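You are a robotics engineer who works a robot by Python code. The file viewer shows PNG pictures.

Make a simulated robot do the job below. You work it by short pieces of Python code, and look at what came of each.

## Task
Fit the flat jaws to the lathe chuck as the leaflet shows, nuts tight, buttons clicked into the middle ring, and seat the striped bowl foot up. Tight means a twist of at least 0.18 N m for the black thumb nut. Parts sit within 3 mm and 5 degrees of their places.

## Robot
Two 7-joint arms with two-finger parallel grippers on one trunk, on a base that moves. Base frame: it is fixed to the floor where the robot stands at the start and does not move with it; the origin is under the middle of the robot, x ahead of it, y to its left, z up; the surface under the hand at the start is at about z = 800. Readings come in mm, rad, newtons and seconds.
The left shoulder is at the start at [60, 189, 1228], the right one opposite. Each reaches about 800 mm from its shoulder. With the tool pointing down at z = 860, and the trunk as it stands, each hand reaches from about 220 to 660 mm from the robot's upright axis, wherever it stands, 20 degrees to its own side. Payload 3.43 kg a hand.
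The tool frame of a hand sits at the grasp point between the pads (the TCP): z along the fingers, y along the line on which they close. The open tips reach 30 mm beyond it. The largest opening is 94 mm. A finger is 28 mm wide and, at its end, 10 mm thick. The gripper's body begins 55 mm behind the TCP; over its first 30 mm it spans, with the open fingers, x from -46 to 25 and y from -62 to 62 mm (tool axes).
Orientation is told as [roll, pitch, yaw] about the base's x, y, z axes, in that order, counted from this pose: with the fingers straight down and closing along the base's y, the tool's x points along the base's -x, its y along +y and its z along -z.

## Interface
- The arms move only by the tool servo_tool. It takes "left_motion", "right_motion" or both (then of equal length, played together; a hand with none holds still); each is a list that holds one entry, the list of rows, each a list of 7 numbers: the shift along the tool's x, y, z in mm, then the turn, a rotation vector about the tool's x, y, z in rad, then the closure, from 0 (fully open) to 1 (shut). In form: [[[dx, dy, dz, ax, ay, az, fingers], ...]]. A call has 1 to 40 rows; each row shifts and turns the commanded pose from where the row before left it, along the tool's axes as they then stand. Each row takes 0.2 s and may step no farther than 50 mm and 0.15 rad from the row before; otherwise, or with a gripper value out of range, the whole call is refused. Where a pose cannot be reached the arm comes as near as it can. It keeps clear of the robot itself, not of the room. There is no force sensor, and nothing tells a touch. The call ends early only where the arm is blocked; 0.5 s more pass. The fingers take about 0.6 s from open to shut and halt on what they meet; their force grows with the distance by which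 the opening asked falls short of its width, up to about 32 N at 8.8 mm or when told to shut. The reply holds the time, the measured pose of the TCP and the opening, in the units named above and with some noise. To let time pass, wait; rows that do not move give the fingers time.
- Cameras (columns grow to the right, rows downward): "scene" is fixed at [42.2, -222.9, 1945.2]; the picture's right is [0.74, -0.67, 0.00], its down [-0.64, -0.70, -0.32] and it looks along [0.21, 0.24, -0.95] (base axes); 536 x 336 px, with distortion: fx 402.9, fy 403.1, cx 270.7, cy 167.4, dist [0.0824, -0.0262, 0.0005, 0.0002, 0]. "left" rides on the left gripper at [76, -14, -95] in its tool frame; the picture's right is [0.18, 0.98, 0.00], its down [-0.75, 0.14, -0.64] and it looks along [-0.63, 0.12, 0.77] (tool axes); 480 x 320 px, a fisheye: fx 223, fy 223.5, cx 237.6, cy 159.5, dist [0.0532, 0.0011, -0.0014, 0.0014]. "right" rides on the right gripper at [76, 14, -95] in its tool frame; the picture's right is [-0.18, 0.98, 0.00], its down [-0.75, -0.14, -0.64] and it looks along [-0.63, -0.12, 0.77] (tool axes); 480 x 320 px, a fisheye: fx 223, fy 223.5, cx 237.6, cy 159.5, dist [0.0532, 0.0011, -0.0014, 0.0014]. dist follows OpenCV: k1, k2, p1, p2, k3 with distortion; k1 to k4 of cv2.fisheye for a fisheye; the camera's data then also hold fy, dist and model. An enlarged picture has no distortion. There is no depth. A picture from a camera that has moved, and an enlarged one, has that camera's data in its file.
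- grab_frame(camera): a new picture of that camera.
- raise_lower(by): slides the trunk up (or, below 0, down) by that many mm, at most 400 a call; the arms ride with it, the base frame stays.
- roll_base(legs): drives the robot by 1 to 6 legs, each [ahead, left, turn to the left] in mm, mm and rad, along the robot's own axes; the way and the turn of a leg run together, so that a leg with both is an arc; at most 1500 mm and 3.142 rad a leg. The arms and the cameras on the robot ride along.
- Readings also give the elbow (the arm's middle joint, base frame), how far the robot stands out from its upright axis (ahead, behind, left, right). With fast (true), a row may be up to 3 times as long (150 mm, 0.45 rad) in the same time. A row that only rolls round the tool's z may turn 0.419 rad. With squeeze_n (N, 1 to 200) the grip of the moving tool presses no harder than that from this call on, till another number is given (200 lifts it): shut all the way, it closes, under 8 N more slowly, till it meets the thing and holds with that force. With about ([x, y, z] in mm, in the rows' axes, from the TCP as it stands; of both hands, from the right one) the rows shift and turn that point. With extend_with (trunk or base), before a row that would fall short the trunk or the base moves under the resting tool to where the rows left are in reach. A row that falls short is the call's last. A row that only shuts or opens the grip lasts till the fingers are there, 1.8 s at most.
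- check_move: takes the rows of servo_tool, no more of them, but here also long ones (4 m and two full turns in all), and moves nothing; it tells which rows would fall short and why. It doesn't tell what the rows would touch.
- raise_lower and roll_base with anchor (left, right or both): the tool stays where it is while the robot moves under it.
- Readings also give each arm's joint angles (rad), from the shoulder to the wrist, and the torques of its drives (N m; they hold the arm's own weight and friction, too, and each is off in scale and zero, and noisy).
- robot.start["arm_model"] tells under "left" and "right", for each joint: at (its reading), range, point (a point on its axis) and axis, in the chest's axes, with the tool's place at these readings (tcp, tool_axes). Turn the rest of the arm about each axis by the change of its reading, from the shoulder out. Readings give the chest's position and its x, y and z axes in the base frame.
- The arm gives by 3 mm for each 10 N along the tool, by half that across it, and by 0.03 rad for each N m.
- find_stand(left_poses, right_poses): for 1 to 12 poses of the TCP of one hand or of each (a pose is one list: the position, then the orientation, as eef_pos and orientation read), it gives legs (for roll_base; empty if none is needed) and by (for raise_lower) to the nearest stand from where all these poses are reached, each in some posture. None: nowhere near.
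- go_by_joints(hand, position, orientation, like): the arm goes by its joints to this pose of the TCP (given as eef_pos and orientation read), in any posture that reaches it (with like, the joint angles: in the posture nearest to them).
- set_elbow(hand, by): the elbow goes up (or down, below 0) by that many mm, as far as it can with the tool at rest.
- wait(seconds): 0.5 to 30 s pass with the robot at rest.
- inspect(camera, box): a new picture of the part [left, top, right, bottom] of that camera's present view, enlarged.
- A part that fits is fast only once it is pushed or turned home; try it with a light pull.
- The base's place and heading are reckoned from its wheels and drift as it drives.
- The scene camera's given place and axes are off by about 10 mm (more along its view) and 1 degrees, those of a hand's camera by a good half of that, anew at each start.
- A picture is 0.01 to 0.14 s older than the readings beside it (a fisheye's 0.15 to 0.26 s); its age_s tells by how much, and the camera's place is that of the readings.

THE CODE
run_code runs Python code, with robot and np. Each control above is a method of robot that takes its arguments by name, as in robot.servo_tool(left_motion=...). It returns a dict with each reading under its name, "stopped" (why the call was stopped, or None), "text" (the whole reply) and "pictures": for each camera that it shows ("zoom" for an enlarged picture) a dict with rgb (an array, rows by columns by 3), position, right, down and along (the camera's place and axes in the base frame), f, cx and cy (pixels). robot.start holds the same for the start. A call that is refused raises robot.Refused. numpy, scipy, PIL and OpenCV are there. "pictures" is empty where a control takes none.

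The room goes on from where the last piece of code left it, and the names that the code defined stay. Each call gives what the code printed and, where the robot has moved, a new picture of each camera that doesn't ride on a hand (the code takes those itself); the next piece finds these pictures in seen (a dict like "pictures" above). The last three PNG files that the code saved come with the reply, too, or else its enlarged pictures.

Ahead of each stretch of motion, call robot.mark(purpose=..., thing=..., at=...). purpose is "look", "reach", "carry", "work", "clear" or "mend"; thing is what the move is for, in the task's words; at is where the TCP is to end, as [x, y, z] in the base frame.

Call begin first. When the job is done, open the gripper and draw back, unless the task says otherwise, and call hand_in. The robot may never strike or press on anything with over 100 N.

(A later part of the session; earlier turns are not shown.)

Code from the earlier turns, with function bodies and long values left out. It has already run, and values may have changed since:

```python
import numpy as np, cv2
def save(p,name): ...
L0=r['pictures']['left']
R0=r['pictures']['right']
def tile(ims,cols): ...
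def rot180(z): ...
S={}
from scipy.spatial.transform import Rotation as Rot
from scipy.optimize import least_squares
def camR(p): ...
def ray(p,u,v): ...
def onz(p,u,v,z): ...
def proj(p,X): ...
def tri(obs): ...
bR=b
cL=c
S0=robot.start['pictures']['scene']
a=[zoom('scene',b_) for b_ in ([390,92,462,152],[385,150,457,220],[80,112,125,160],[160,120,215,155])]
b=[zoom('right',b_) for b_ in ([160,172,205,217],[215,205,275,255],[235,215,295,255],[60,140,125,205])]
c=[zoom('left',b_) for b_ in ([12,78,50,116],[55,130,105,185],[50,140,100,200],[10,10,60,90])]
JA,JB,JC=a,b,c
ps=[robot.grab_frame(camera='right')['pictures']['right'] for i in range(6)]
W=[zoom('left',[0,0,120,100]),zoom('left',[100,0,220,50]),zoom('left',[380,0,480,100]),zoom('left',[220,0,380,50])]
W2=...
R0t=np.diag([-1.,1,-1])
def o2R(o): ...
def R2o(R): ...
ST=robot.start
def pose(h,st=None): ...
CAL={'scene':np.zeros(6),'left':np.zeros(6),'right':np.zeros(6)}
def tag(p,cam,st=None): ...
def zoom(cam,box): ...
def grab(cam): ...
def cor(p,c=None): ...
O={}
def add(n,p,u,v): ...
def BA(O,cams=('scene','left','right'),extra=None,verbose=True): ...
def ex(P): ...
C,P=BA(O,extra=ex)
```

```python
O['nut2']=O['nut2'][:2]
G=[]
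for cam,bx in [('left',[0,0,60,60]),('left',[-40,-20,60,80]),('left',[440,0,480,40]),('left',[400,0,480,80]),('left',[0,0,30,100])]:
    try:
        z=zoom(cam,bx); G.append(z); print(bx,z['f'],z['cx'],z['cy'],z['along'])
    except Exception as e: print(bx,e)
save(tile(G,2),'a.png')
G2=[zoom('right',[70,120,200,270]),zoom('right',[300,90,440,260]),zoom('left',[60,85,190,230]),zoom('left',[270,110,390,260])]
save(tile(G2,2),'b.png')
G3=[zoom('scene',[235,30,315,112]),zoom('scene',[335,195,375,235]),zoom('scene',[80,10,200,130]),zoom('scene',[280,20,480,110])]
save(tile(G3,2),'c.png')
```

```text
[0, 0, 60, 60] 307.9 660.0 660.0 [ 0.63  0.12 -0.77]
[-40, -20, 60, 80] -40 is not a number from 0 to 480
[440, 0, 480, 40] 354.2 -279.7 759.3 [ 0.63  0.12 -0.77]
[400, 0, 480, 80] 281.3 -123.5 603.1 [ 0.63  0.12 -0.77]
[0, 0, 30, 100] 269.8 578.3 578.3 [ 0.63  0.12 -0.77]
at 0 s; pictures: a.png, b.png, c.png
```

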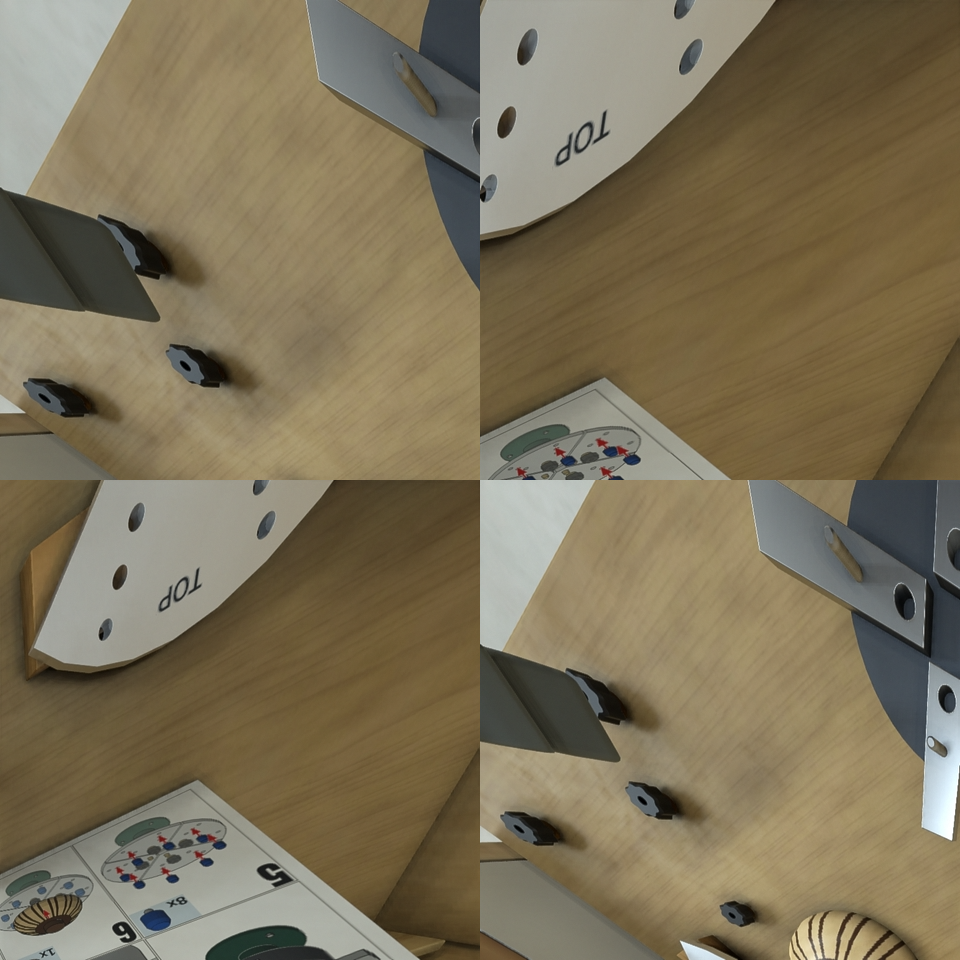

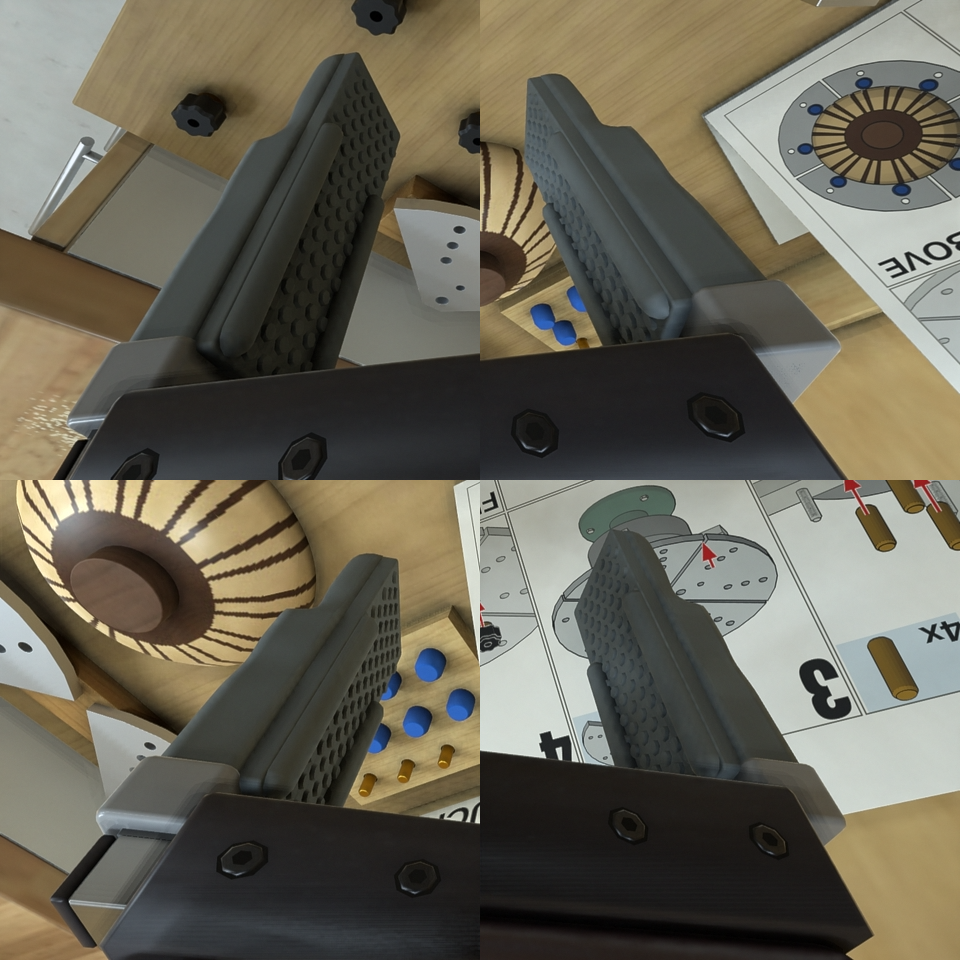

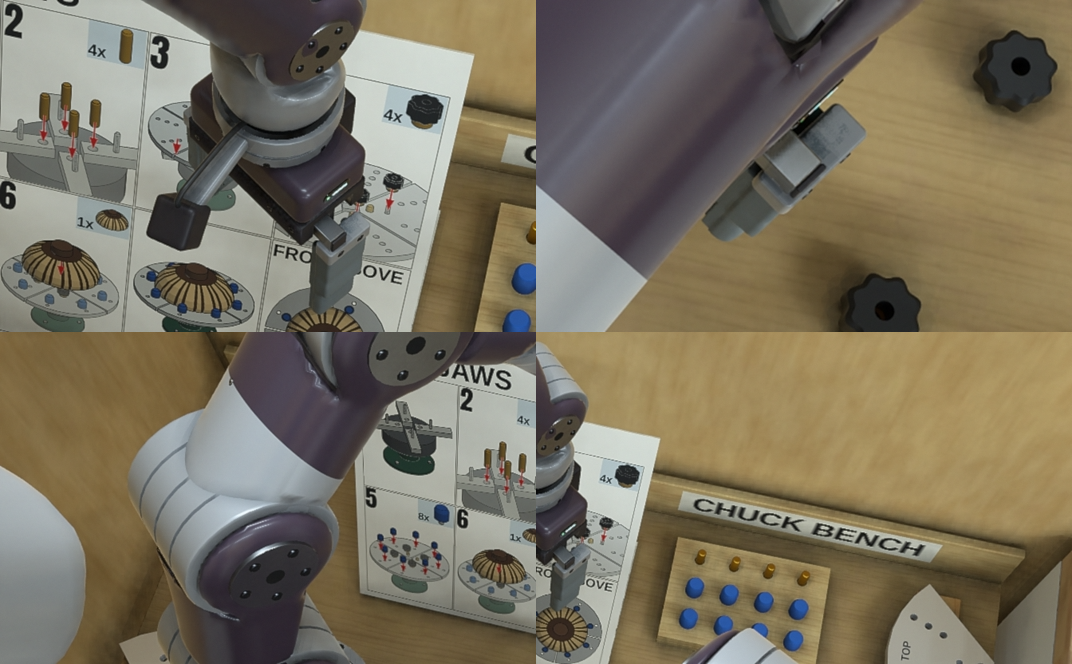

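```python
def toolray(p,u,v,c=None):
    o,d=ray(cor(p,c),u,v); return p['tR'].T@(o-p['tp']),p['tR'].T@d
def ontool(p,u,v,ax,val,c=None):
    o,d=toolray(p,u,v,c); return o+d*(val-o[ax])/d[ax]
print('right cam, -y finger')
for n,uv in dict(tip_in=(357,53),tip_out=(330,57),step_in=(287,127),step_out=(258,140),mid=(207,235),base_out=(133,341),carr=(107,347),carr2=(68,421),pad_base=(197,349),ridge0=(335,123),ridge1=(230,355)).items(): print(n,ontool(G2[0],*uv,0,14))
print('far tip',ontool(G2[0],401,135,0,-14),ontool(G2[0],401,135,1,-47))
print('rail',ontool(G2[0],122,394,0,25),ontool(G2[1],745-480,334,0,25))
print('right cam +y finger')
for n,uv in dict(tip_in=(528,79),tip_out=(562,75),step_in=(600,124),step_out=(632,128),mid=(662,170),base_out=(762,279),carr=(783,280),carr2=(840,344),pad_base=(688,297)).items(): print(n,ontool(G2[1],uv[0]-480,uv[1],0,14))
print('far tip',ontool(G2[1],525-480,152,0,-14),ontool(G2[1],525-480,152,1,47))
print('left cam')
for n,uv in dict(tip_in=(398,561),tip_out=(358,555),step_in=(313,604),step_out=(283,609),base_out=(160,757),carr=(137,759),carr2=(96,820),bar=(52,897)).items(): print(n,ontool(G2[2],uv[0],uv[1]-480,0,14))
for n,uv in dict(tip_in=(612,531),tip_out=(642,535),step_in=(675,603),step_out=(703,608),base_out=(779,762),carr=(803,766),carr2=(843,822)).items(): print(n,ontool(G2[3],uv[0]-480,uv[1]-480,0,14))
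print('rail',ontool(G2[2],203,797-480,0,25),ontool(G2[3],792-480,788-480,0,25),ontool(G2[3],872-480,935-480,0,25))
CAL.update(C)
th=np.radians(35); Bm=np.array([[np.cos(th),np.sin(th),0],[-np.sin(th),np.cos(th),0],[0,0,1]])
def bench(X): return Bm@np.array(X,float)
def unb(X): return Bm.T@np.array(X,float)
for n in P: print(n,bench(P[n]))
zt=837.8
print('L2 holes',[bench(onz(cor(G[3]),u-480 if 0 else u,v-480,zt)) for u,v in [(105,629),(120,576),(136,517),(266,525),(261,485),(32,650)]])
print('L1 holes',[bench(onz(cor(JA[2]),u,v-332,zt)) for u,v in [(297,593),(316,542),(269,483),(266,443),(157,407)]])
print('leaflet top',bench(tri([(cor(S0),815/2.5-.3,108/2.5-.3),(cor(L0),207,199)])[0]))
```

```text
right cam, -y finger
tip_in [ 14.   -45.45  18.71]
tip_out [ 14.   -52.46  18.94]
step_in [ 14.   -53.32  -6.67]
step_out [ 14.   -58.52  -9.59]
mid [ 14.   -57.   -33.92]
base_out [ 14.   -58.76 -52.77]
carr [ 14.   -62.63 -53.29]
carr2 [ 14.   -61.2  -63.54]
pad_base [ 14.   -47.27 -55.11]
ridge0 [ 14.   -42.35  -7.79]
ridge1 [ 14.   -41.54 -56.52]
far tip [-14.   -45.47  20.07] [-16.28 -47.    22.9 ]
rail [ 25.   -42.98 -66.36] [ 25.    50.74 -65.35]
right cam +y finger
tip_in [14.   50.65 20.88]
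tip_out [14.   59.41 19.96]
step_in [14.   59.6  -5.23]
step_out [14.   65.12 -8.57]
mid [ 14.    64.17 -23.68]
base_out [ 14.    65.32 -50.91]
carr [ 14.    67.84 -51.47]
carr2 [ 14.    67.79 -62.01]
pad_base [ 14.    54.   -52.61]
far tip [-14.    52.02  24.74] [-1.08 47.    8.03]
left cam
tip_in [ 14.   -48.21  31.22]
tip_out [ 14.   -56.88  30.84]
step_in [ 14.   -58.25   7.62]
step_out [ 14.   -62.46   4.23]
base_out [ 14.   -62.26 -36.5 ]
carr [ 14.   -64.67 -37.36]
carr2 [ 14.   -63.39 -47.77]
bar [ 14.   -61.41 -58.18]
tip_in [14.   43.43 31.14]
tip_out [14.   51.35 31.72]
step_in [14.   50.48  3.98]
step_out [14.   56.7   3.75]
base_out [ 14.    54.1  -36.42]
carr [ 14.    58.15 -36.63]
carr2 [ 14.    59.3  -46.42]
rail [ 25.   -47.05 -51.31] [ 25.    42.12 -50.39] [ 25.    41.86 -68.11]
nut1 [  91.72 -387.85  828.65]
nut2 [ 142.55 -424.58  828.91]
nut3 [ 235.86 -456.98  828.49]
nut4 [ 103.19 -562.85  828.73]
R1pin [ 316.54 -602.03  837.93]
R1stud [ 316.91 -578.6   837.85]
R1c1 [ 228.68 -535.75  837.65]
R1c2 [ 405.41 -536.14  837.81]
R1c1b [ 228.47 -535.93  828.04]
R2c1 [ 414.99 -536.17  837.73]
R2c1b [ 415.17 -536.38  828.55]
R1h1 [ 273.74 -523.31  837.6 ]
R1h2 [ 280.8  -540.49  837.84]
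R1h3 [ 287.88 -557.88  837.73]
R1h4 [ 360.18 -523.42  837.85]
R2h1 [ 460.28 -523.62  837.89]
batt_bot [ 234.06 -528.31  807.61]
batt_top [ 234.07 -526.56  828.33]
batt_top2 [ 234.04 -575.07  827.56]
hB [ 201.89 -112.63  904.99]
hA [ 237.78 -112.86  904.73]
hD [237.81 -76.82 904.83]
hC [201.81 -76.66 904.88]
sAend1 [ 279.24 -170.83  904.75]
sAend2 [ 295.51 -154.64  904.67]
sBend2 [ 159.83 -170.33  904.87]
sDend [296.03 -35.12 904.68]
tabcorner [  41.61 -622.41  807.66]
pin0 [ 566.91 -279.86  845.4 ]
pin1 [ 567.23 -318.47  845.28]
pin2 [ 567.27 -357.86  845.27]
pin3 [ 566.83 -396.86  845.45]
bowltop [ 355.65 -390.06  876.91]
leafbl [404.04 209.7  811.1 ]
leafbr [ 395.19 -203.31  812.51]
L2 holes [array([  86.75, -336.17,  837.8 ]), array([  82.  , -298.83,  837.8 ]), array([  77.23, -263.05,  837.8 ]), array([ 111.68, -192.46,  837.8 ]), array([ 103.36, -182.42,  837.8 ]), array([  68.72, -397.06,  837.8 ])]
L1 holes [array([207.39, 343.27, 837.8 ]), array([230.86, 343.47, 837.8 ]), array([251.63, 372.06, 837.8 ]), array([268.7 , 379.74, 837.8 ]), array([273.74, 430.79, 837.8 ])]
leaflet top [ 570.24 -215.24  980.5 ]
at 0 s; pictures: none, as the robot has not moved
```

```python
cS=cor(S0)
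def s25(u,v,z): return bench(onz(cS,u/2.5-.3,v/2.5-.3,z))
print('L2 holes',[bench(onz(cor(G[2]),u,v-480,zt)) for u,v in [(105,629),(120,576),(136,517),(266,525),(261,485),(32,650)]])
print('left wall',s25(185,410,807),s25(250,255,807),s25(75,632,807),s25(140,500,807))
print('back',s25(1130,255,807),s25(820,175,807),'rail top',s25(1155,205,850))
print('counter base',s25(1085,685,807),s25(1130,280,807))
for z in (900,920,950,980): print(z,s25(1205,205,z),s25(1160,725,z))
cr=cor(S['rack'])
print('rack',[bench(onz(cr,u-536,v,828)) for u,v in [(677,52),(961,110),(638,238)]])
print('buttons',[bench(onz(cr,u-536,v,845)) for u,v in [(709,140),(773,153),(838,167),(904,181),(697,198),(762,212),(894,240)]])
print('bowl rim',[bench(onz(cor(bR[2]),u,v-480,810)) for u,v in [(240,559),(150,578),(80,628),(330,572)]])
print('leaflet TL',s25(455,22,980), 'ruler')
print('chest front',[onz(cS,u/2.5,v/2.5,1130) for u,v in [(520,385),(600,470),(655,535),(300,400),(215,465)]])
print('column',[onz(cS,u/2.5,v/2.5,1130) for u,v in [(280,650),(455,780)]], 'head',[onz(cS,u/2.5,v/2.5,1600) for u,v in [(180,260),(0,200)]])
AM=robot.start['arm_model']
def fk(h,q,full=False):
    m=AM[h]; R=np.eye(3); t=np.zeros(3); pts=[];axs=[]
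    for i in range(7):
        a=np.array(m['axis'][i]);a=a/np.linalg.norm(a); p=np.array(m['point'][i])
        pts.append(R@p+t);axs.append(R@a)
        Ri=Rot.from_rotvec(a*(q[i]-m['at'][i])).as_matrix()
        t=R@(p-Ri@p)+t; R=R@Ri
    out=(R@np.array(m['tcp'])+t, R@np.array(m['tool_axes']).T)
    return out+(np.array(pts),np.array(axs)) if full else out
for h in('left','right'):
    print(fk(h,np.zeros(7),True)[2], fk(h,np.zeros(7))[0])
```

```text
L2 holes [array([286.21, 112.55, 837.8 ]), array([269.12, 120.01, 837.8 ]), array([252.29, 126.91, 837.8 ]), array([286.95, 198.24, 837.8 ]), array([271.43, 191.12, 837.8 ]), array([274.45,  66.74, 837.8 ])]
left wall [152.48 435.39 807.  ] [359.67 433.78 807.  ] [-111.33  451.68  807.  ] [ 40.29 443.12 807.  ]
back [ 611.08 -624.02  807.  ] [ 636.85 -230.37  807.  ] rail top [ 658.2  -629.93  850.  ]
counter base [  81.37 -625.27  807.  ] [ 577.02 -627.51  807.  ]
900 [ 636.42 -665.09  900.  ] [  47.38 -664.24  900.  ]
920 [ 622.6  -656.28  920.  ] [  44.81 -655.44  920.  ]
950 [ 601.88 -643.05  950.  ] [  40.95 -642.24  950.  ]
980 [ 581.15 -629.83  980.  ] [  37.1  -629.05  980.  ]
rack [array([ 590.15, -251.24,  828.  ]), array([ 591.05, -426.52,  828.  ]), array([ 461.9 , -251.44,  828.  ])]
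buttons [array([ 526.09, -279.83,  845.  ]), array([ 526.44, -318.36,  845.  ]), array([ 526.27, -357.42,  845.  ]), array([ 526.24, -396.9 ,  845.  ]), array([ 486.97, -279.7 ,  845.  ]), array([ 486.89, -318.54,  845.  ]), array([ 486.99, -396.9 ,  845.  ])]
bowl rim [array([ 292.29, -333.85,  810.  ]), array([ 273.81, -363.91,  810.  ]), array([ 271.73, -400.53,  810.  ]), array([ 322.69, -313.16,  810.  ])]
leaflet TL [622.36 214.99 980.  ] ruler
chest front [array([ 145.54,   88.54, 1130.  ]), array([ 147.72,  -14.61, 1130.  ]), array([ 145.64,  -86.61, 1130.  ]), array([  -1.2 ,  200.83, 1130.  ]), array([ -85.27,  199.76, 1130.  ])]
column [array([-131.78,   40.97, 1130.  ]), array([ -89.75, -125.7 , 1130.  ])] head [array([  25.13,   34.93, 1600.  ]), array([  -9.96,   98.27, 1600.  ])]
[[ 58.6  188.9  -99.5 ]
 [ 58.4  188.89   0.5 ]
 [ 58.19 188.9  159.28]
 [ 92.73 188.89 318.1 ]
 [ 57.97 188.91 404.62]
 [ 57.73 188.92 588.51]
 [ 57.64 188.93 658.51]] [ 57.47 188.95 793.51]
[[  58.6  -188.8   -99.5 ]
 [  58.4  -188.79    0.5 ]
 [  58.22 -188.73  159.22]
 [  92.66 -188.82  318.1 ]
 [  57.88 -188.72  404.69]
 [  57.62 -188.72  588.61]
 [  57.52 -188.71  658.61]] [  57.32 -188.69  793.61]
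at 0 s; pictures: none, as the robot has not moved
```

```python
RNG=np.array(AM['right']['range'])
def Rz(a): return Rot.from_euler('z',a).as_matrix()
def Ry(a): return Rot.from_euler('y',a).as_matrix()
print([ (h,fk(h,np.zeros(7),True)[3].round(2).tolist(),fk(h,np.zeros(7))[1].round(2).tolist()) for h in('left','right')])
BET=np.radians(np.arange(60,260,2.0))
def ik_all(h,p,R):
    "p,R in chest axes; returns all solutions over forearm pitch"
    sg=1 if h=='left' else -1
    Wp=p-205*R[:,2]; d=Wp-np.array([58.4,188.85*sg,0.5]); az=np.arctan2(d[1],d[0]); r=np.hypot(d[0],d[1]); z=d[2]
    b=BET; e=np.stack([r-272.7*np.sin(b-0.1287),z-272.7*np.cos(b-0.1287)],1)
    L=np.hypot(*e.T); c=(L**2-158.8**2-162.5**2)/(2*158.8*162.5); ok=np.abs(c)<1
    if not ok.any(): return np.zeros((0,7))
    b=b[ok];e=e[ok];g=np.arccos(c[ok])
    q2=np.arctan2(e[:,0],e[:,1])-np.arctan2(162.5*np.sin(g),158.8+162.5*np.cos(g)); q3=g-0.2145; q4=b-q2-q3
    Rf=Rot.from_euler('ZY',np.stack([np.full_like(b,az),b],1)).as_matrix()
    M=np.einsum('nji,jk->nik',Rf,R@TZ[h].T)
    out=[]
    for s in(1,-1):
        q6=s*np.arccos(np.clip(M[:,2,2],-1,1)); q5=np.arctan2(s*M[:,1,2],s*M[:,0,2]); q7=np.arctan2(s*M[:,2,1],-s*M[:,2,0])
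        out.append(np.stack([np.full_like(b,az*SG[h][0]),q2,q3,q4,q5*SG[h][4],q6,q7*SG[h][6]],1))
    return np.concatenate(out)
TZ={h:fk(h,np.zeros(7))[1].round(0) for h in('left','right')}
SG={h:fk(h,np.zeros(7),True)[3].sum(1).round(0) for h in('left','right')}
def margin(Q): return np.minimum(Q-RNG[:,0],RNG[:,1]-Q).min(1)
for h in('left','right'):
    q=np.array(ST[h+'_joint angles']); p,R=fk(h,q); Q=ik_all(h,p,R); print(q,Q[np.abs(Q-q).sum(1).argmin()])
    q=np.array([.4,.8,.5,1.2,1.,-1.2,.7]); p,R=fk(h,q); Q=ik_all(h,p,R); print(q,Q[np.abs(Q-q).sum(1).argmin()])
```

```text
[('left', [[-0.0, 0.0, 1.0], [-0.0, 1.0, -0.0], [-0.0, 1.0, -0.0], [-0.0, 1.0, -0.0], [0.0, -0.0, -1.0], [-0.0, 1.0, -0.0], [0.0, -0.0, -1.0]], [[1.0, -0.0, -0.0], [0.0, 1.0, 0.0], [0.0, -0.0, 1.0]]), ('right', [[0.0, 0.0, -1.0], [0.0, 1.0, -0.0], [0.0, 1.0, -0.0], [0.0, 1.0, -0.0], [-0.0, 0.0, 1.0], [-0.0, 1.0, -0.0], [-0.0, 0.0, 1.0]], [[1.0, 0.0, -0.0], [-0.0, 1.0, 0.0], [0.0, -0.0, 1.0]])]
[-0.15  0.25  0.34  1.98  0.    0.57  0.15] [-0.15  0.29  0.28  2.02 -0.    0.56  0.15]
[ 0.4  0.8  0.5  1.2  1.  -1.2  0.7] [ 0.4   0.83  0.44  1.25  1.   -1.21  0.71]
[-0.11  0.27  0.52  2.21  0.    0.14  0.11] [-0.11  0.27  0.52  2.22 -0.    0.14  0.11]
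[ 0.4  0.8  0.5  1.2  1.  -1.2  0.7] [ 0.4   0.83  0.44  1.25  1.   -1.21  0.71]
at 0 s; pictures: none, as the robot has not moved
```

```python
rad=np.radians
def pinchR(psi,phi,up=1):
    z=np.array([-np.cos(psi)*np.cos(phi),-np.sin(psi)*np.cos(phi),-np.sin(phi)])
    y=up*np.array([-np.cos(psi)*np.sin(phi),-np.sin(psi)*np.sin(phi),np.cos(phi)])
    return np.array([np.cross(y,z),y,z]).T
def vertR(yaw,lean=0): return Rz(yaw)@Ry(-lean)@R0t
def u2(a): return np.array([np.cos(a),np.sin(a),0])
def pinchpose(org,ex,gam,psi,phi,z,up):
    R=pinchR(rad(ex+psi),rad(phi),up); rim=np.r_[org,z]+127*u2(rad(ex+gam)); return rim-10*R[:,2],R
def score(h,p,R,stand,dz,ret=False):
    a,s,hd=stand; M=Rz(-rad(hd)); pc=M@(p-np.array([a,s,1228+dz])); Rc=M@R
    Q=ik_all(h,pc,Rc)
    if not len(Q): return (-1,None) if ret else -1
    m=margin(Q); Wp=pc-205*Rc[:,2]
    b=Q[:,1:4].sum(1); az=Q[:,0]*SG[h][0]; fd=np.stack([np.sin(b)*np.cos(az),np.sin(b)*np.sin(az),np.cos(b)],1)
    for t in(0,90,180):
        X=Wp-t*fd
        d=np.linalg.norm(np.maximum(0,np.maximum(np.array([-130,-250,-260])-X,X-np.array([146,250,-60]))),axis=1)
        m=np.minimum(m,(d-55)/100)
    k=m.argmax(); return (m[k],Q[k]) if ret else m[k]
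CH=np.array([219.8,-94.7]); R1o=[316.3,-627.4];R2o=[503.3,-627.6];L1o=[182,343];L2o=[182,156]
KV={'pin0':[567,-280,862],'pin3':[567,-397,862],'ch':[220,-95,945],'chnear':[130,-95,945],'chleft':[220,0,945],'nut1':[92,-388,840],'nut4':[103,-563,840],'bowl':[356,-390,890]}
DZ=[-200,-130,-60,0,60,120,180]
def best(h,p,R,st): 
    v=[score(h,np.array(p,float),R,st,dz) for dz in DZ]; k=int(np.argmax(v)); return v[k],DZ[k]
for st in [(0,0,-35),(0,0,-20),(0,0,0),(0,-50,0),(-30,-50,0),(0,-80,-15),(-30,-100,-15),(0,-100,-35),(-60,-100,0)]:
    print(st,{k:'%.2f@%d'%best('right',p,vertR(rad(st[2])),st) for k,p in KV.items()})
```

```text
(0, 0, -35) {'pin0': '-1.00@-200', 'pin3': '-1.00@-200', 'ch': '0.46@-130', 'chnear': '0.20@-130', 'chleft': '0.43@-130', 'nut1': '1.03@120', 'nut4': '0.72@60', 'bowl': '0.51@60'}
(0, 0, -20) {'pin0': '-0.23@-130', 'pin3': '-1.00@-200', 'ch': '0.44@-60', 'chnear': '0.08@-130', 'chleft': '0.45@-130', 'nut1': '0.91@180', 'nut4': '0.79@60', 'bowl': '0.68@60'}
(0, 0, 0) {'pin0': '0.26@0', 'pin3': '0.09@0', 'ch': '0.26@-60', 'chnear': '-0.09@-130', 'chleft': '0.32@-130', 'nut1': '0.85@120', 'nut4': '0.80@60', 'bowl': '0.86@120'}
(0, -50, 0) {'pin0': '0.30@0', 'pin3': '0.19@0', 'ch': '0.30@-60', 'chnear': '0.03@-130', 'chleft': '0.42@-130', 'nut1': '0.80@180', 'nut4': '0.82@-60', 'bowl': '0.96@120'}
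(-30, -50, 0) {'pin0': '0.12@-60', 'pin3': '-0.02@-60', 'ch': '0.49@0', 'chnear': '0.10@-130', 'chleft': '0.57@-60', 'nut1': '0.80@180', 'nut4': '0.91@60', 'bowl': '0.86@120'}
(0, -80, -15) {'pin0': '-0.02@-60', 'pin3': '-0.09@-60', 'ch': '0.38@-130', 'chnear': '0.23@-130', 'chleft': '0.40@-130', 'nut1': '0.42@180', 'nut4': '1.04@120', 'bowl': '0.86@120'}
(-30, -100, -15) {'pin0': '-0.28@-200', 'pin3': '-1.00@-200', 'ch': '0.48@-60', 'chnear': '0.31@-130', 'chleft': '0.33@-130', 'nut1': '0.49@180', 'nut4': '1.01@180', 'bowl': '0.79@120'}
(0, -100, -35) {'pin0': '-1.00@-200', 'pin3': '-1.00@-200', 'ch': '0.40@-130', 'chnear': '0.39@-130', 'chleft': '0.30@-130', 'nut1': '0.84@180', 'nut4': '0.99@60', 'bowl': '0.65@120'}
(-60, -100, 0) {'pin0': '-0.05@-60', 'pin3': '-0.16@-60', 'ch': '0.79@120', 'chnear': '0.25@-130', 'chleft': '0.73@120', 'nut1': '0.43@180', 'nut4': '1.01@180', 'bowl': '0.82@60'}
at 0 s; pictures: none, as the robot has not moved
```

```python
DZ=[-60,0,60,120,180]
for st in [(-110,-100,0),(-130,-130,0),(-110,-60,0),(-90,-100,-10),(-90,-150,0),(-130,-200,0)]:
    print(st,{k:'%.2f@%d'%best('right',KV[k],vertR(rad(y),rad(l)),st) for k,y,l in [('pin0',0,20),('pin3',-10,20),('pin3',-10,28),('ch',45,20),('chnear',90,20),('chleft',45,20),('nut1',0,0),('nut4',-90,0),('ch',0,0),('bowl',0,0)]})
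    print('   ',best('right',[527,-397,862],vertR(0,rad(15)),st),best('right',[527,-397,862],vertR(0,rad(5)),st),best('right',[171,-95,960],vertR(0,0),st))
def show(h,label,org,ex,gam,psi,phi,z,st):
    o=[]
    for up in(1,-1):
        p,R=pinchpose(org,ex,gam,psi,phi,z,up); v,dz=best(h,p,R,st); q=score(h,p,R,st,dz,True)[1]
        o.append('%.2f@%d %s'%(v,dz,'' if q is None else np.round(q[[0,4,5,6]],1)))
    print('  ',h,label,gam,psi,o)
for st in [(-110,-100,0),(-130,0,0)]:
    print(st)
    show('right','R1',R1o,90,15,35,32,832,st);show('right','R2',R2o,90,0,0,35,832,st);show('right','R2',R2o,90,10,20,35,832,st)
    for n,e in dict(A=315,B=225,C=135,D=45).items():
        for g,ps in[(15,35),(0,0),(-15,-35)]: show('right',n,CH,e,g,ps,0,915,st)
    for g,ps in[(15,35),(0,0),(-15,-35)]:
        show('left','L1',L1o,0,g,ps,30,832,st);show('left','L2',L2o,0,g,ps,30,832,st)
        for n,e in dict(A=315,C=135,D=45).items(): show('left',n,CH,e,g,ps,0,915,st)
```

```text
(-110, -100, 0) {'pin0': '0.42@0', 'pin3': '0.65@0', 'ch': '0.96@180', 'chnear': '0.40@-60', 'chleft': '0.80@180', 'nut1': '0.63@180', 'nut4': '0.99@120', 'bowl': '0.68@120'}
    (np.float64(0.4115037634584938), 0) (np.float64(-0.0016675865682551638), -60) (np.float64(0.8), 120)
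(-130, -130, 0) {'pin0': '0.26@-60', 'pin3': '0.54@-60', 'ch': '0.86@180', 'chnear': '0.59@180', 'chleft': '0.90@120', 'nut1': '0.69@180', 'nut4': '1.05@120', 'bowl': '0.61@60'}
    (np.float64(0.3107412787893016), -60) (-1, -60) (np.float64(0.95993), 180)
(-110, -60, 0) {'pin0': '0.40@-60', 'pin3': '0.57@-60', 'ch': '1.03@180', 'chnear': '0.40@180', 'chleft': '0.80@180', 'nut1': '0.82@180', 'nut4': '0.89@60', 'bowl': '0.65@120'}
    (np.float64(0.33621556368339034), -60) (np.float64(-0.107738466830263), -60) (np.float64(0.8), 120)
(-90, -100, -10) {'pin0': '0.33@-60', 'pin3': '0.58@-60', 'ch': '0.89@120', 'chnear': '0.32@-60', 'chleft': '0.51@-60', 'nut1': '0.74@180', 'nut4': '0.99@60', 'bowl': '0.64@120'}
    (np.float64(0.343194598264818), 0) (np.float64(-0.14099401363232733), -60) (np.float64(0.5627715805409115), -60)
(-90, -150, 0) {'pin0': '0.50@-60', 'pin3': '0.74@-60', 'ch': '0.89@180', 'chnear': '0.25@-60', 'chleft': '0.63@-60', 'nut1': '0.43@180', 'nut4': '1.05@120', 'bowl': '0.78@120'}
    (np.float64(0.5558412686927108), 0) (np.float64(0.20889414966391684), 0) (np.float64(0.6), 0)
(-130, -200, 0) {'pin0': '0.15@-60', 'pin3': '0.56@-60', 'ch': '0.68@120', 'chnear': '0.60@-60', 'chleft': '0.84@0', 'nut1': '0.73@180', 'nut4': '1.03@180', 'bowl': '0.65@120'}
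    (np.float64(0.34902619594957773), -60) (np.float64(-0.10472980713742697), -60) (np.float64(0.7860821543222978), 180)
(-110, -100, 0)
   right R1 15 35 ['0.86@120 [ 0.3  0.6 -1.2  1.7]', '0.86@120 [ 0.3  0.6 -1.2 -1.5]']
   right R2 0 0 ['-1.00@-60 ', '-1.00@-60 ']
   right R2 10 20 ['0.84@-60 [ 0.1  1.6 -0.8  0.9]', '0.77@-60 [ 0.1  1.5 -0.8 -2.2]']
   right A 15 35 ['-1.00@-60 ', '-1.00@-60 ']
   right A 0 0 ['-0.10@-60 [ 0.1 -2.3 -2.1  2.1]', '-0.10@-60 [ 0.1 -2.3 -2.1 -1. ]']
   right A -15 -35 ['0.35@-60 [ 0.3 -2.1 -1.7  1.7]', '0.35@-60 [ 0.3 -2.1 -1.7 -1.4]']
   right B 15 35 ['0.64@0 [ 0.6 -2.  -1.4  1.1]', '0.64@0 [ 0.6 -2.  -1.4 -2. ]']
   right B 0 0 ['0.53@120 [ 1.  -1.7 -1.4  0.8]', '0.53@120 [ 1.  -1.7 -1.4 -2.4]']
   right B -15 -35 ['0.19@180 [-2.1  1.9 -1.4  2. ]', '0.19@180 [-2.1  1.9 -1.4 -1.1]']
   right C 15 35 ['0.09@180 [-1.7  1.9 -1.7  1.2]', '0.09@180 [-1.7  1.9 -1.7 -1.9]']
   right C 0 0 ['-0.43@60 [-1.5  2.  -2.1  0.7]', '-0.43@60 [-1.5  2.  -2.1 -2.4]']
   right C -15 -35 ['-1.00@-60 ', '-1.00@-60 ']
   right D 15 35 ['-1.00@-60 ', '-1.00@-60 ']
   right D 0 0 ['-1.00@-60 ', '-1.00@-60 ']
   right D -15 -35 ['-1.00@-60 ', '-1.00@-60 ']
   left L1 15 35 ['-1.00@-60 ', '-1.00@-60 ']
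   left L2 15 35 ['-1.00@-60 ', '-1.00@-60 ']
   left A 15 35 ['-1.00@-60 ', '-1.00@-60 ']
   left C 15 35 ['0.13@180 [-2.1  1.9 -1.4 -1.2]', '0.13@180 [-2.1  1.9 -1.4  2. ]']
   left D 15 35 ['0.35@-60 [ 0.4 -2.1 -1.7 -1.4]', '0.35@-60 [ 0.4 -2.1 -1.7  1.7]']
   left L1 0 0 ['-1.00@-60 ', '-1.00@-60 ']
   left L2 0 0 ['-1.00@-60 ', '-1.00@-60 ']
   left A 0 0 ['-1.00@-60 ', '-1.00@-60 ']
   left C 0 0 ['0.61@120 [ 1.1 -1.8 -1.4 -2.3]', '0.61@120 [ 1.1 -1.8 -1.4  0.8]']
   left D 0 0 ['-0.11@-60 [ 0.1 -2.3 -2.1 -1.1]', '-0.11@-60 [ 0.1 -2.3 -2.1  2.1]']
   left L1 -15 -35 ['0.42@-60 [ 0.2  2.4 -1.6 -2.1]', '0.42@-60 [ 0.2  2.4 -1.6  1.1]']
   left L2 -15 -35 ['0.14@-60 [-0.1  2.7 -1.8 -1.9]', '0.14@-60 [-0.1  2.7 -1.8  1.2]']
   left A -15 -35 ['-1.00@-60 ', '-1.00@-60 ']
   left C -15 -35 ['0.65@0 [ 0.7 -2.  -1.4 -2. ]', '0.65@0 [ 0.7 -2.  -1.4  1.2]']
   left D -15 -35 ['-1.00@-60 ', '-1.00@-60 ']
(-130, 0, 0)
   right R1 15 35 ['0.93@-60 [ 0.6  0.4 -1.1  1.6]', '0.93@-60 [ 0.6  0.4 -1.1 -1.5]']
   right R2 0 0 ['-1.00@-60 ', '-1.00@-60 ']
   right R2 10 20 ['0.63@-60 [ 0.3  1.6 -0.7  0.7]', '0.53@-60 [ 0.3  1.6 -0.7 -2.5]']
   right A 15 35 ['-1.00@-60 ', '-1.00@-60 ']
   right A 0 0 ['-1.00@-60 ', '-1.00@-60 ']
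   right A -15 -35 ['0.19@-60 [ 0.5 -2.2 -1.8  1.9]', '0.19@-60 [ 0.5 -2.2 -1.8 -1.3]']
   right B 15 35 ['0.55@-60 [ 0.9 -2.3 -1.5  1.4]', '0.55@-60 [ 0.9 -2.3 -1.5 -1.7]']
   right B 0 0 ['0.69@60 [ 1.2 -2.  -1.3  1. ]', '0.69@60 [ 1.2 -2.  -1.3 -2.1]']
   right B -15 -35 ['-0.67@-60 [ 2.9  0.   1.2 -1.6]', '-0.67@-60 [2.9 0.  1.2 1.6]']
   right C 15 35 ['0.03@180 [-1.7  1.9 -1.5  1.8]', '0.03@180 [-1.7  1.9 -1.5 -1.3]']
   right C 0 0 ['-0.32@120 [-1.4  2.1 -1.9  1.1]', '-0.32@120 [-1.4  2.1 -1.9 -2.1]']
   right C -15 -35 ['0.10@-60 [-1.1  2.5 -1.9  1.3]', '0.10@-60 [-1.1  2.5 -1.9 -1.8]']
   right D 15 35 ['-1.00@-60 ', '-1.00@-60 ']
   right D 0 0 ['-1.00@-60 ', '-1.00@-60 ']
   right D -15 -35 ['-1.00@-60 ', '-1.00@-60 ']
   left L1 15 35 ['-1.00@-60 ', '-1.00@-60 ']
   left L2 15 35 ['0.09@-60 [ 0.2 -2.8 -1.9 -1.2]', '0.09@-60 [ 0.2 -2.8 -1.9  1.9]']
   left A 15 35 ['-1.00@-60 ', '-1.00@-60 ']
   left C 15 35 ['0.05@180 [-1.7  1.6 -1.6 -1.3]', '0.05@180 [-1.7  1.6 -1.6  1.9]']
   left D 15 35 ['0.39@-60 [ 0.1 -1.8 -1.6 -1.4]', '0.39@-60 [ 0.1 -1.8 -1.6  1.7]']
   left L1 0 0 ['-1.00@-60 ', '-1.00@-60 ']
   left L2 0 0 ['-1.00@-60 ', '-1.00@-60 ']
   left A 0 0 ['-1.00@-60 ', '-1.00@-60 ']
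   left C 0 0 ['0.09@180 [-0.7 -0.1 -1.9 -1.6]', '0.09@180 [-0.7 -0.1 -1.9  1.5]']
   left D 0 0 ['-0.12@-60 [-0.1 -2.  -2.1 -0.8]', '-0.12@-60 [-0.1 -2.  -2.1  2.4]']
   left L1 -15 -35 ['0.27@-60 [ 0.   2.6 -1.7 -2. ]', '0.27@-60 [ 0.   2.6 -1.7  1.1]']
   left L2 -15 -35 ['-1.00@-60 ', '-1.00@-60 ']
   left A -15 -35 ['-1.00@-60 ', '-1.00@-60 ']
   left C -15 -35 ['0.45@-60 [ 0.2 -1.6 -1.6 -2.1]', '0.45@-60 [ 0.2 -1.6 -1.6  1. ]']
   left D -15 -35 ['-1.00@-60 ', '-1.00@-60 ']
at 0 s; pictures: none, as the robot has not moved
```

```python
BET=np.radians(np.arange(80,230,4.0))
DZ=[-60,0,90,180]
import itertools,time
t0=time.time()
stands=list(itertools.product([-150,-110,-70,-30,10],[-250,-175,-100,-25,50,125],[-30,-15,0,15,30]))
jobs={'R1B':('right',R1o,90,225,15,35,32),'R2A0':('right',R2o,90,315,0,0,35),'R2A-':('right',R2o,90,315,-10,-15,35),'L2D':('left',L2o,0,45,15,35,30),'L2D20':('left',L2o,0,45,12,20,33),'L2D50':('left',L2o,0,45,18,50,30),'L1C':('left',L1o,0,135,-15,-35,33)}
RES={}
for n,(h,org,ex_,sl,g,ps,ph) in jobs.items():
    for st in stands:
        v=-1
        a_=best(h,*pinchpose(org,ex_,g,ps,ph,832,1),st)
        if a_[0]>0:
            b_=best(h,*pinchpose(CH,sl,g,ps,0,915,1),st); v=min(a_[0],b_[0])
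        RES[n,st]=v
    top=sorted(stands,key=lambda s:-RES[n,s])[:8]
    print(n,[(s,round(float(RES[n,s]),2)) for s in top])
for combo in [('R1B','R2A0'),('R1B','R2A-'),('L2D','L1C'),('L2D50','L1C'),('R1B','L1C'),('R2A0','L2D'),('R2A0','L2D50'),('R2A-','L2D50')]:
    top=sorted(stands,key=lambda s:-min(RES[n,s] for n in combo))[:4]
    print(combo,[(s,[round(float(RES[n,s]),2) for n in combo]) for s in top])
print(time.time()-t0)
```

```text
R1B [((-150, -175, 30), 0.68), ((-70, -100, 0), 0.67), ((-150, -100, 15), 0.66), ((-110, -100, 15), 0.65), ((-110, -175, 30), 0.65), ((-30, -100, -15), 0.64), ((10, -100, -30), 0.64), ((-110, -100, 0), 0.64)]
R2A0 [((10, -250, 30), 0.52), ((-30, -250, 30), 0.44), ((10, -175, 15), 0.44), ((-30, -175, 30), 0.43), ((10, -175, 30), 0.42), ((10, -250, 15), 0.4), ((-70, -250, 30), 0.35), ((-30, -175, 15), 0.34)]
R2A- [((10, -250, 30), 0.61), ((10, -175, 15), 0.57), ((-30, -250, 30), 0.54), ((-30, -175, 30), 0.52), ((10, -250, 15), 0.52), ((10, -175, 30), 0.5), ((-70, -175, 30), 0.48), ((-30, -175, 15), 0.48)]
L2D [((10, 125, 0), 0.34), ((10, 125, -15), 0.32), ((10, 125, 15), 0.31), ((-30, 125, 0), 0.29), ((-30, 125, 15), 0.29), ((-70, 125, 15), 0.29), ((-30, 125, -15), 0.28), ((10, 125, 30), 0.28)]
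L2D20 [((10, 125, -15), 0.18), ((10, 125, 0), 0.18), ((10, 125, 15), 0.15), ((-30, 125, 0), 0.15), ((-30, 125, 15), 0.15), ((-70, 125, 15), 0.14), ((10, 125, 30), 0.14), ((-30, 125, -15), 0.14)]
L2D50 [((10, 125, 15), 0.47), ((-30, 125, 15), 0.44), ((-30, 125, 0), 0.44), ((-70, 125, 0), 0.44), ((10, 125, 30), 0.43), ((-70, 125, -15), 0.43), ((-70, 125, 15), 0.43), ((-110, 125, 0), 0.42)]
L1C [((-150, -100, -30), 0.51), ((-30, -175, 15), 0.5), ((10, -175, 30), 0.49), ((-30, -100, 0), 0.48), ((-70, -175, 0), 0.48), ((-70, -100, -15), 0.46), ((-110, -100, -15), 0.46), ((-30, -25, -15), 0.45)]
('R1B', 'R2A0') [((-70, -250, 30), [0.55, 0.35]), ((-30, -175, 15), [0.55, 0.34]), ((-70, -175, 30), [0.41, 0.33]), ((-30, -250, 15), [0.33, 0.32])]
('R1B', 'R2A-') [((-30, -175, 15), [0.55, 0.48]), ((10, -175, 0), [0.5, 0.47]), ((-70, -250, 30), [0.55, 0.47]), ((-70, -175, 30), [0.41, 0.48])]
('L2D', 'L1C') [((10, 125, -30), [0.26, 0.19]), ((-70, 50, 15), [0.18, 0.17]), ((-30, 50, 30), [0.17, 0.18]), ((-110, 50, 0), [0.16, 0.18])]
('L2D50', 'L1C') [((10, 50, -15), [0.24, 0.3]), ((-30, 50, -15), [0.24, 0.26]), ((-70, 50, -15), [0.24, 0.23]), ((-110, 50, -15), [0.24, 0.22])]
('R1B', 'L1C') [((-30, -175, 15), [0.55, 0.5]), ((-30, -100, 0), [0.59, 0.48]), ((-70, -175, 0), [0.56, 0.48]), ((-70, -100, -15), [0.6, 0.46])]
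('R2A0', 'L2D') [((-70, -25, 15), [0.06, 0.07]), ((10, 50, 0), [0.06, 0.15]), ((-30, -25, 15), [0.16, 0.04]), ((-30, -25, 30), [0.05, 0.04])]
('R2A0', 'L2D50') [((-30, -25, 15), [0.16, 0.17]), ((10, -25, 15), [0.13, 0.15]), ((10, -25, 0), [0.19, 0.1]), ((-70, -100, 15), [0.16, 0.1])]
('R2A-', 'L2D50') [((-70, -25, 15), [0.2, 0.2]), ((-30, -25, 15), [0.24, 0.17]), ((10, -25, 15), [0.19, 0.15]), ((10, 50, 0), [0.14, 0.3])]
2.8566789627075195
at 0 s; pictures: none, as the robot has not moved
```

```python
def row_to(p0,R0_,p1,R1_,g):
    return [float(x) for x in np.r_[R0_.T@(np.array(p1,float)-p0),Rot.from_matrix(R0_.T@R1_).as_rotvec(),g]]
def chk(h,poses,g=0.5):
    p,R=pose(h); rows=[]
    for p1,R1_ in poses:
        rows.append(row_to(p,R,p1,R1_,g)); p,R=np.array(p1,float),R1_
    return robot.check_move(**{h+'_motion':[rows]})
for x,y,z,yaw in [(280,0,945,0),(240,0,945,0),(210,0,945,0),(180,0,945,0),(210,0,945,90),(180,0,945,90),(240,0,1000,0),(240,0,880,0),(200,0,840,0)]:
    r=chk('right',[([x,y,z],vertR(rad(yaw)))]); print((x,y,z,yaw),r['text'][:400])
print(r.keys())
```

```text
(280, 0, 945, 0) every row is in reach
(240, 0, 945, 0) right hand would fall short: row 1 (row 1: the arm would meet the robot's body; short by 72.0 mm and 0.0 rad; the last pose is in reach with the trunk moved by 50.0 mm; with extend_with the robot looks for a place from which the rows are in reach)
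(210, 0, 945, 0) right hand would fall short: row 1 (row 1: the arm would meet the robot's body; short by 114.0 mm and 0.0 rad; the last pose is in reach with the trunk moved by 50.0 mm; with extend_with the robot looks for a place from which the rows are in reach)
(180, 0, 945, 0) right hand would fall short: row 1 (row 1: the arm would meet the robot's body; short by 144.0 mm and 0.0 rad; the last pose is in reach with the trunk moved by -150.0 mm; with extend_with the robot looks for a place from which the rows are in reach)
(210, 0, 945, 90) every row is in reach
(180, 0, 945, 90) right hand would fall short: row 1 (row 1: the arm would meet the robot's body; short by 131.0 mm and 0.942 rad; the last pose is in reach with the trunk moved by -250.0 mm; with extend_with the robot looks for a place from which the rows are in reach)
(240, 0, 1000, 0) right hand would fall short: row 1 (row 1: the arm would meet the robot's body; short by 68.0 mm and 0.0 rad; the last pose is in reach with the trunk moved by -50.0 mm; with extend_with the robot looks for a place from which the rows are in reach)
(240, 0, 880, 0) every row is in reach
(200, 0, 840, 0) right hand would fall short: row 1 (row 1: the arm would meet the robot's body; short by 154.0 mm and 0.0 rad; another posture of the arm reaches the last pose; with extend_with the robot looks for a place from which the rows are in reach)
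dict_keys(['stopped', 'text', 'right hand would fall short', 'pictures'])
at 0 s; pictures: scene
```

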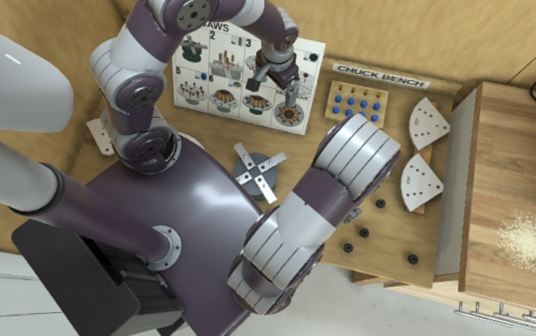

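```python
BET=np.radians(np.arange(80,230,2.0))
DZ=[-30,0,50,100]
for st in [(-70,-175,15),(-60,-175,10),(-60,-150,10),(-60,-200,20),(-70,-220,25),(-50,-175,15),(-70,-150,5)]:
    o={}
    for n in('R1B','R2A0','R2A-','L1C'):
        h,org,ex_,sl,g,ps,ph=jobs[n]
        o[n]='%.2f@%d/%.2f@%d'%(best(h,*pinchpose(org,ex_,g,ps,ph,832,1),st)+best(h,*pinchpose(CH,sl,g,ps,0,915,1),st))
    print(st,(Rz(-rad(st[2]))@np.r_[CH-st[:2],0])[:2],o)
    print('     ',{k+str(l):'%.2f'%score('right',np.array(KV[k],float)+[0,0,dz_],vertR(rad(y),rad(l)),st,0) for k,y,l,dz_ in [('pin0',0,0,0),('pin3',0,0,0),('pin0',0,0,60),('pin0',0,10,0),('pin3',0,10,0),('ch',45,0,0),('ch',45,10,0)]})
```

```text
(-70, -175, 15) [300.71   2.56] {'R1B': '0.54@100/0.59@100', 'R2A0': '0.81@-30/0.24@-30', 'R2A-': '0.38@-30/0.39@-30', 'L1C': '-1.00@-30/0.61@-30'}
      {'pin00': '0.12', 'pin30': '0.16', 'pin010': '0.50', 'pin310': '0.50', 'ch0': '0.71', 'ch10': '0.64'}
(-60, -175, 10) [289.49  30.49] {'R1B': '0.59@100/0.52@100', 'R2A0': '0.79@-30/0.22@-30', 'R2A-': '0.33@-30/0.40@-30', 'L1C': '0.49@-30/0.56@-30'}
      {'pin00': '0.09', 'pin30': '0.16', 'pin010': '0.47', 'pin310': '0.51', 'ch0': '0.75', 'ch10': '0.59'}
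(-60, -150, 10) [285.15   5.87] {'R1B': '0.54@100/0.64@100', 'R2A0': '0.80@-30/0.21@-30', 'R2A-': '0.32@-30/0.37@-30', 'L1C': '0.46@-30/0.64@-30'}
      {'pin00': '0.12', 'pin30': '0.12', 'pin010': '0.51', 'pin310': '0.47', 'ch0': '0.69', 'ch10': '0.55'}
(-60, -200, 20) [298.94   3.25] {'R1B': '0.44@100/0.58@100', 'R2A0': '0.91@-30/0.30@-30', 'R2A-': '0.57@-30/0.46@-30', 'L1C': '-1.00@-30/0.55@-30'}
      {'pin00': '0.23', 'pin30': '0.30', 'pin010': '0.57', 'pin310': '0.61', 'ch0': '0.72', 'ch10': '0.64'}
(-70, -220, 25) [315.6   -8.91] {'R1B': '0.41@100/0.57@100', 'R2A0': '0.93@-30/0.32@-30', 'R2A-': '0.66@-30/0.46@-30', 'L1C': '-1.00@-30/0.48@-30'}
      {'pin00': '0.23', 'pin30': '0.33', 'pin010': '0.61', 'pin310': '0.61', 'ch0': '0.73', 'ch10': '0.66'}
(-50, -175, 15) [281.39   7.73] {'R1B': '0.43@100/0.62@100', 'R2A0': '0.87@-30/0.29@-30', 'R2A-': '0.61@-30/0.44@-30', 'L1C': '0.45@-30/0.59@-30'}
      {'pin00': '0.23', 'pin30': '0.26', 'pin010': '0.57', 'pin310': '0.57', 'ch0': '0.68', 'ch10': '0.50'}
(-70, -150, 5) [293.52  29.83] {'R1B': '0.69@100/0.62@100', 'R2A0': '0.65@-30/0.14@-30', 'R2A-': '-1.00@-30/0.33@-30', 'L1C': '0.47@-30/0.62@-30'}
      {'pin00': '-0.05', 'pin30': '-0.09', 'pin010': '0.37', 'pin310': '0.36', 'ch0': '0.75', 'ch10': '0.65'}
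at 0 s; pictures: none, as the robot has not moved
```

```python
def upd(r):
    global ST
    ST=r
    if r.get('stopped'): print('STOPPED',r['stopped'])
    return r
def leg_to(xy,hd):
    x,y,h=ST['robot x, y, heading']; d=(Rz(-h)@np.r_[np.array(xy)-[x,y],0])[:2]; t=hd-h
    if abs(t)>1e-3:
        V=np.array([[np.sin(t),-(1-np.cos(t))],[1-np.cos(t),np.sin(t)]])/t; d=np.linalg.solve(V,d)
    return [float(d[0]),float(d[1]),float(t)]
lg=leg_to(unb([-60,-200,0])[:2],rad(55)); print(lg)
robot.mark(purpose='reach',thing='brass pin',at=[float(v) for v in unb([567,-280,860])])
r=upd(robot.roll_base(legs=[lg])); print(r['text']); print(r['pictures'].keys())
R1_=grab('right');L1_=grab('left')
def big(p,k=2): return cv2.resize(p['rgb'],None,fx=k,fy=k,interpolation=cv2.INTER_CUBIC)
save(big(L1_),'l.png');save(big(R1_),'r.png')
```

```text
[-33.6817288405054, -217.47695534705275, 0.9599310885968813]
time_s: 3.0
left_eef_pos: [178.1, 199.6, 1079.8]
left_orientation: [0.0, 0.002, 0.955]
left_finger_gap: 93.9
left_joint angles: [-0.15, 0.253, 0.339, 1.981, 0.0, 0.571, 0.15]
left_joint torques: [-0.68, -9.83, -7.75, -4.0, -0.06, 0.01, 0.0]
left_elbow: [55.8, 71.1, 1495.5]
right_eef_pos: [376.3, -38.3, 999.9]
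right_orientation: [0.002, 0.001, 0.957]
right_finger_gap: 94.2
right_joint angles: [-0.112, 0.269, 0.518, 2.215, 0.0, 0.141, 0.11]
right_joint torques: [0.48, -8.93, -6.35, -1.6, 0.01, -0.05, 0.07]
right_elbow: [342.5, -102.9, 1469.1]
trunk travel left (down, up): [-800.0, 190.0]
robot x, y, heading: [62.9, -199.7, 0.956]
stands out: [438.0, 230.0, 267.0, 260.0]
chest position: [66.6, -196.9, 1227.2]
chest axes: [[0.5763, 0.8172, -0.0016], [-0.8172, 0.5763, -0.0007], [0.0004, 0.0017, 1.0]]
dict_keys([])
at 3 s; pictures: scene, l.png, r.png
```

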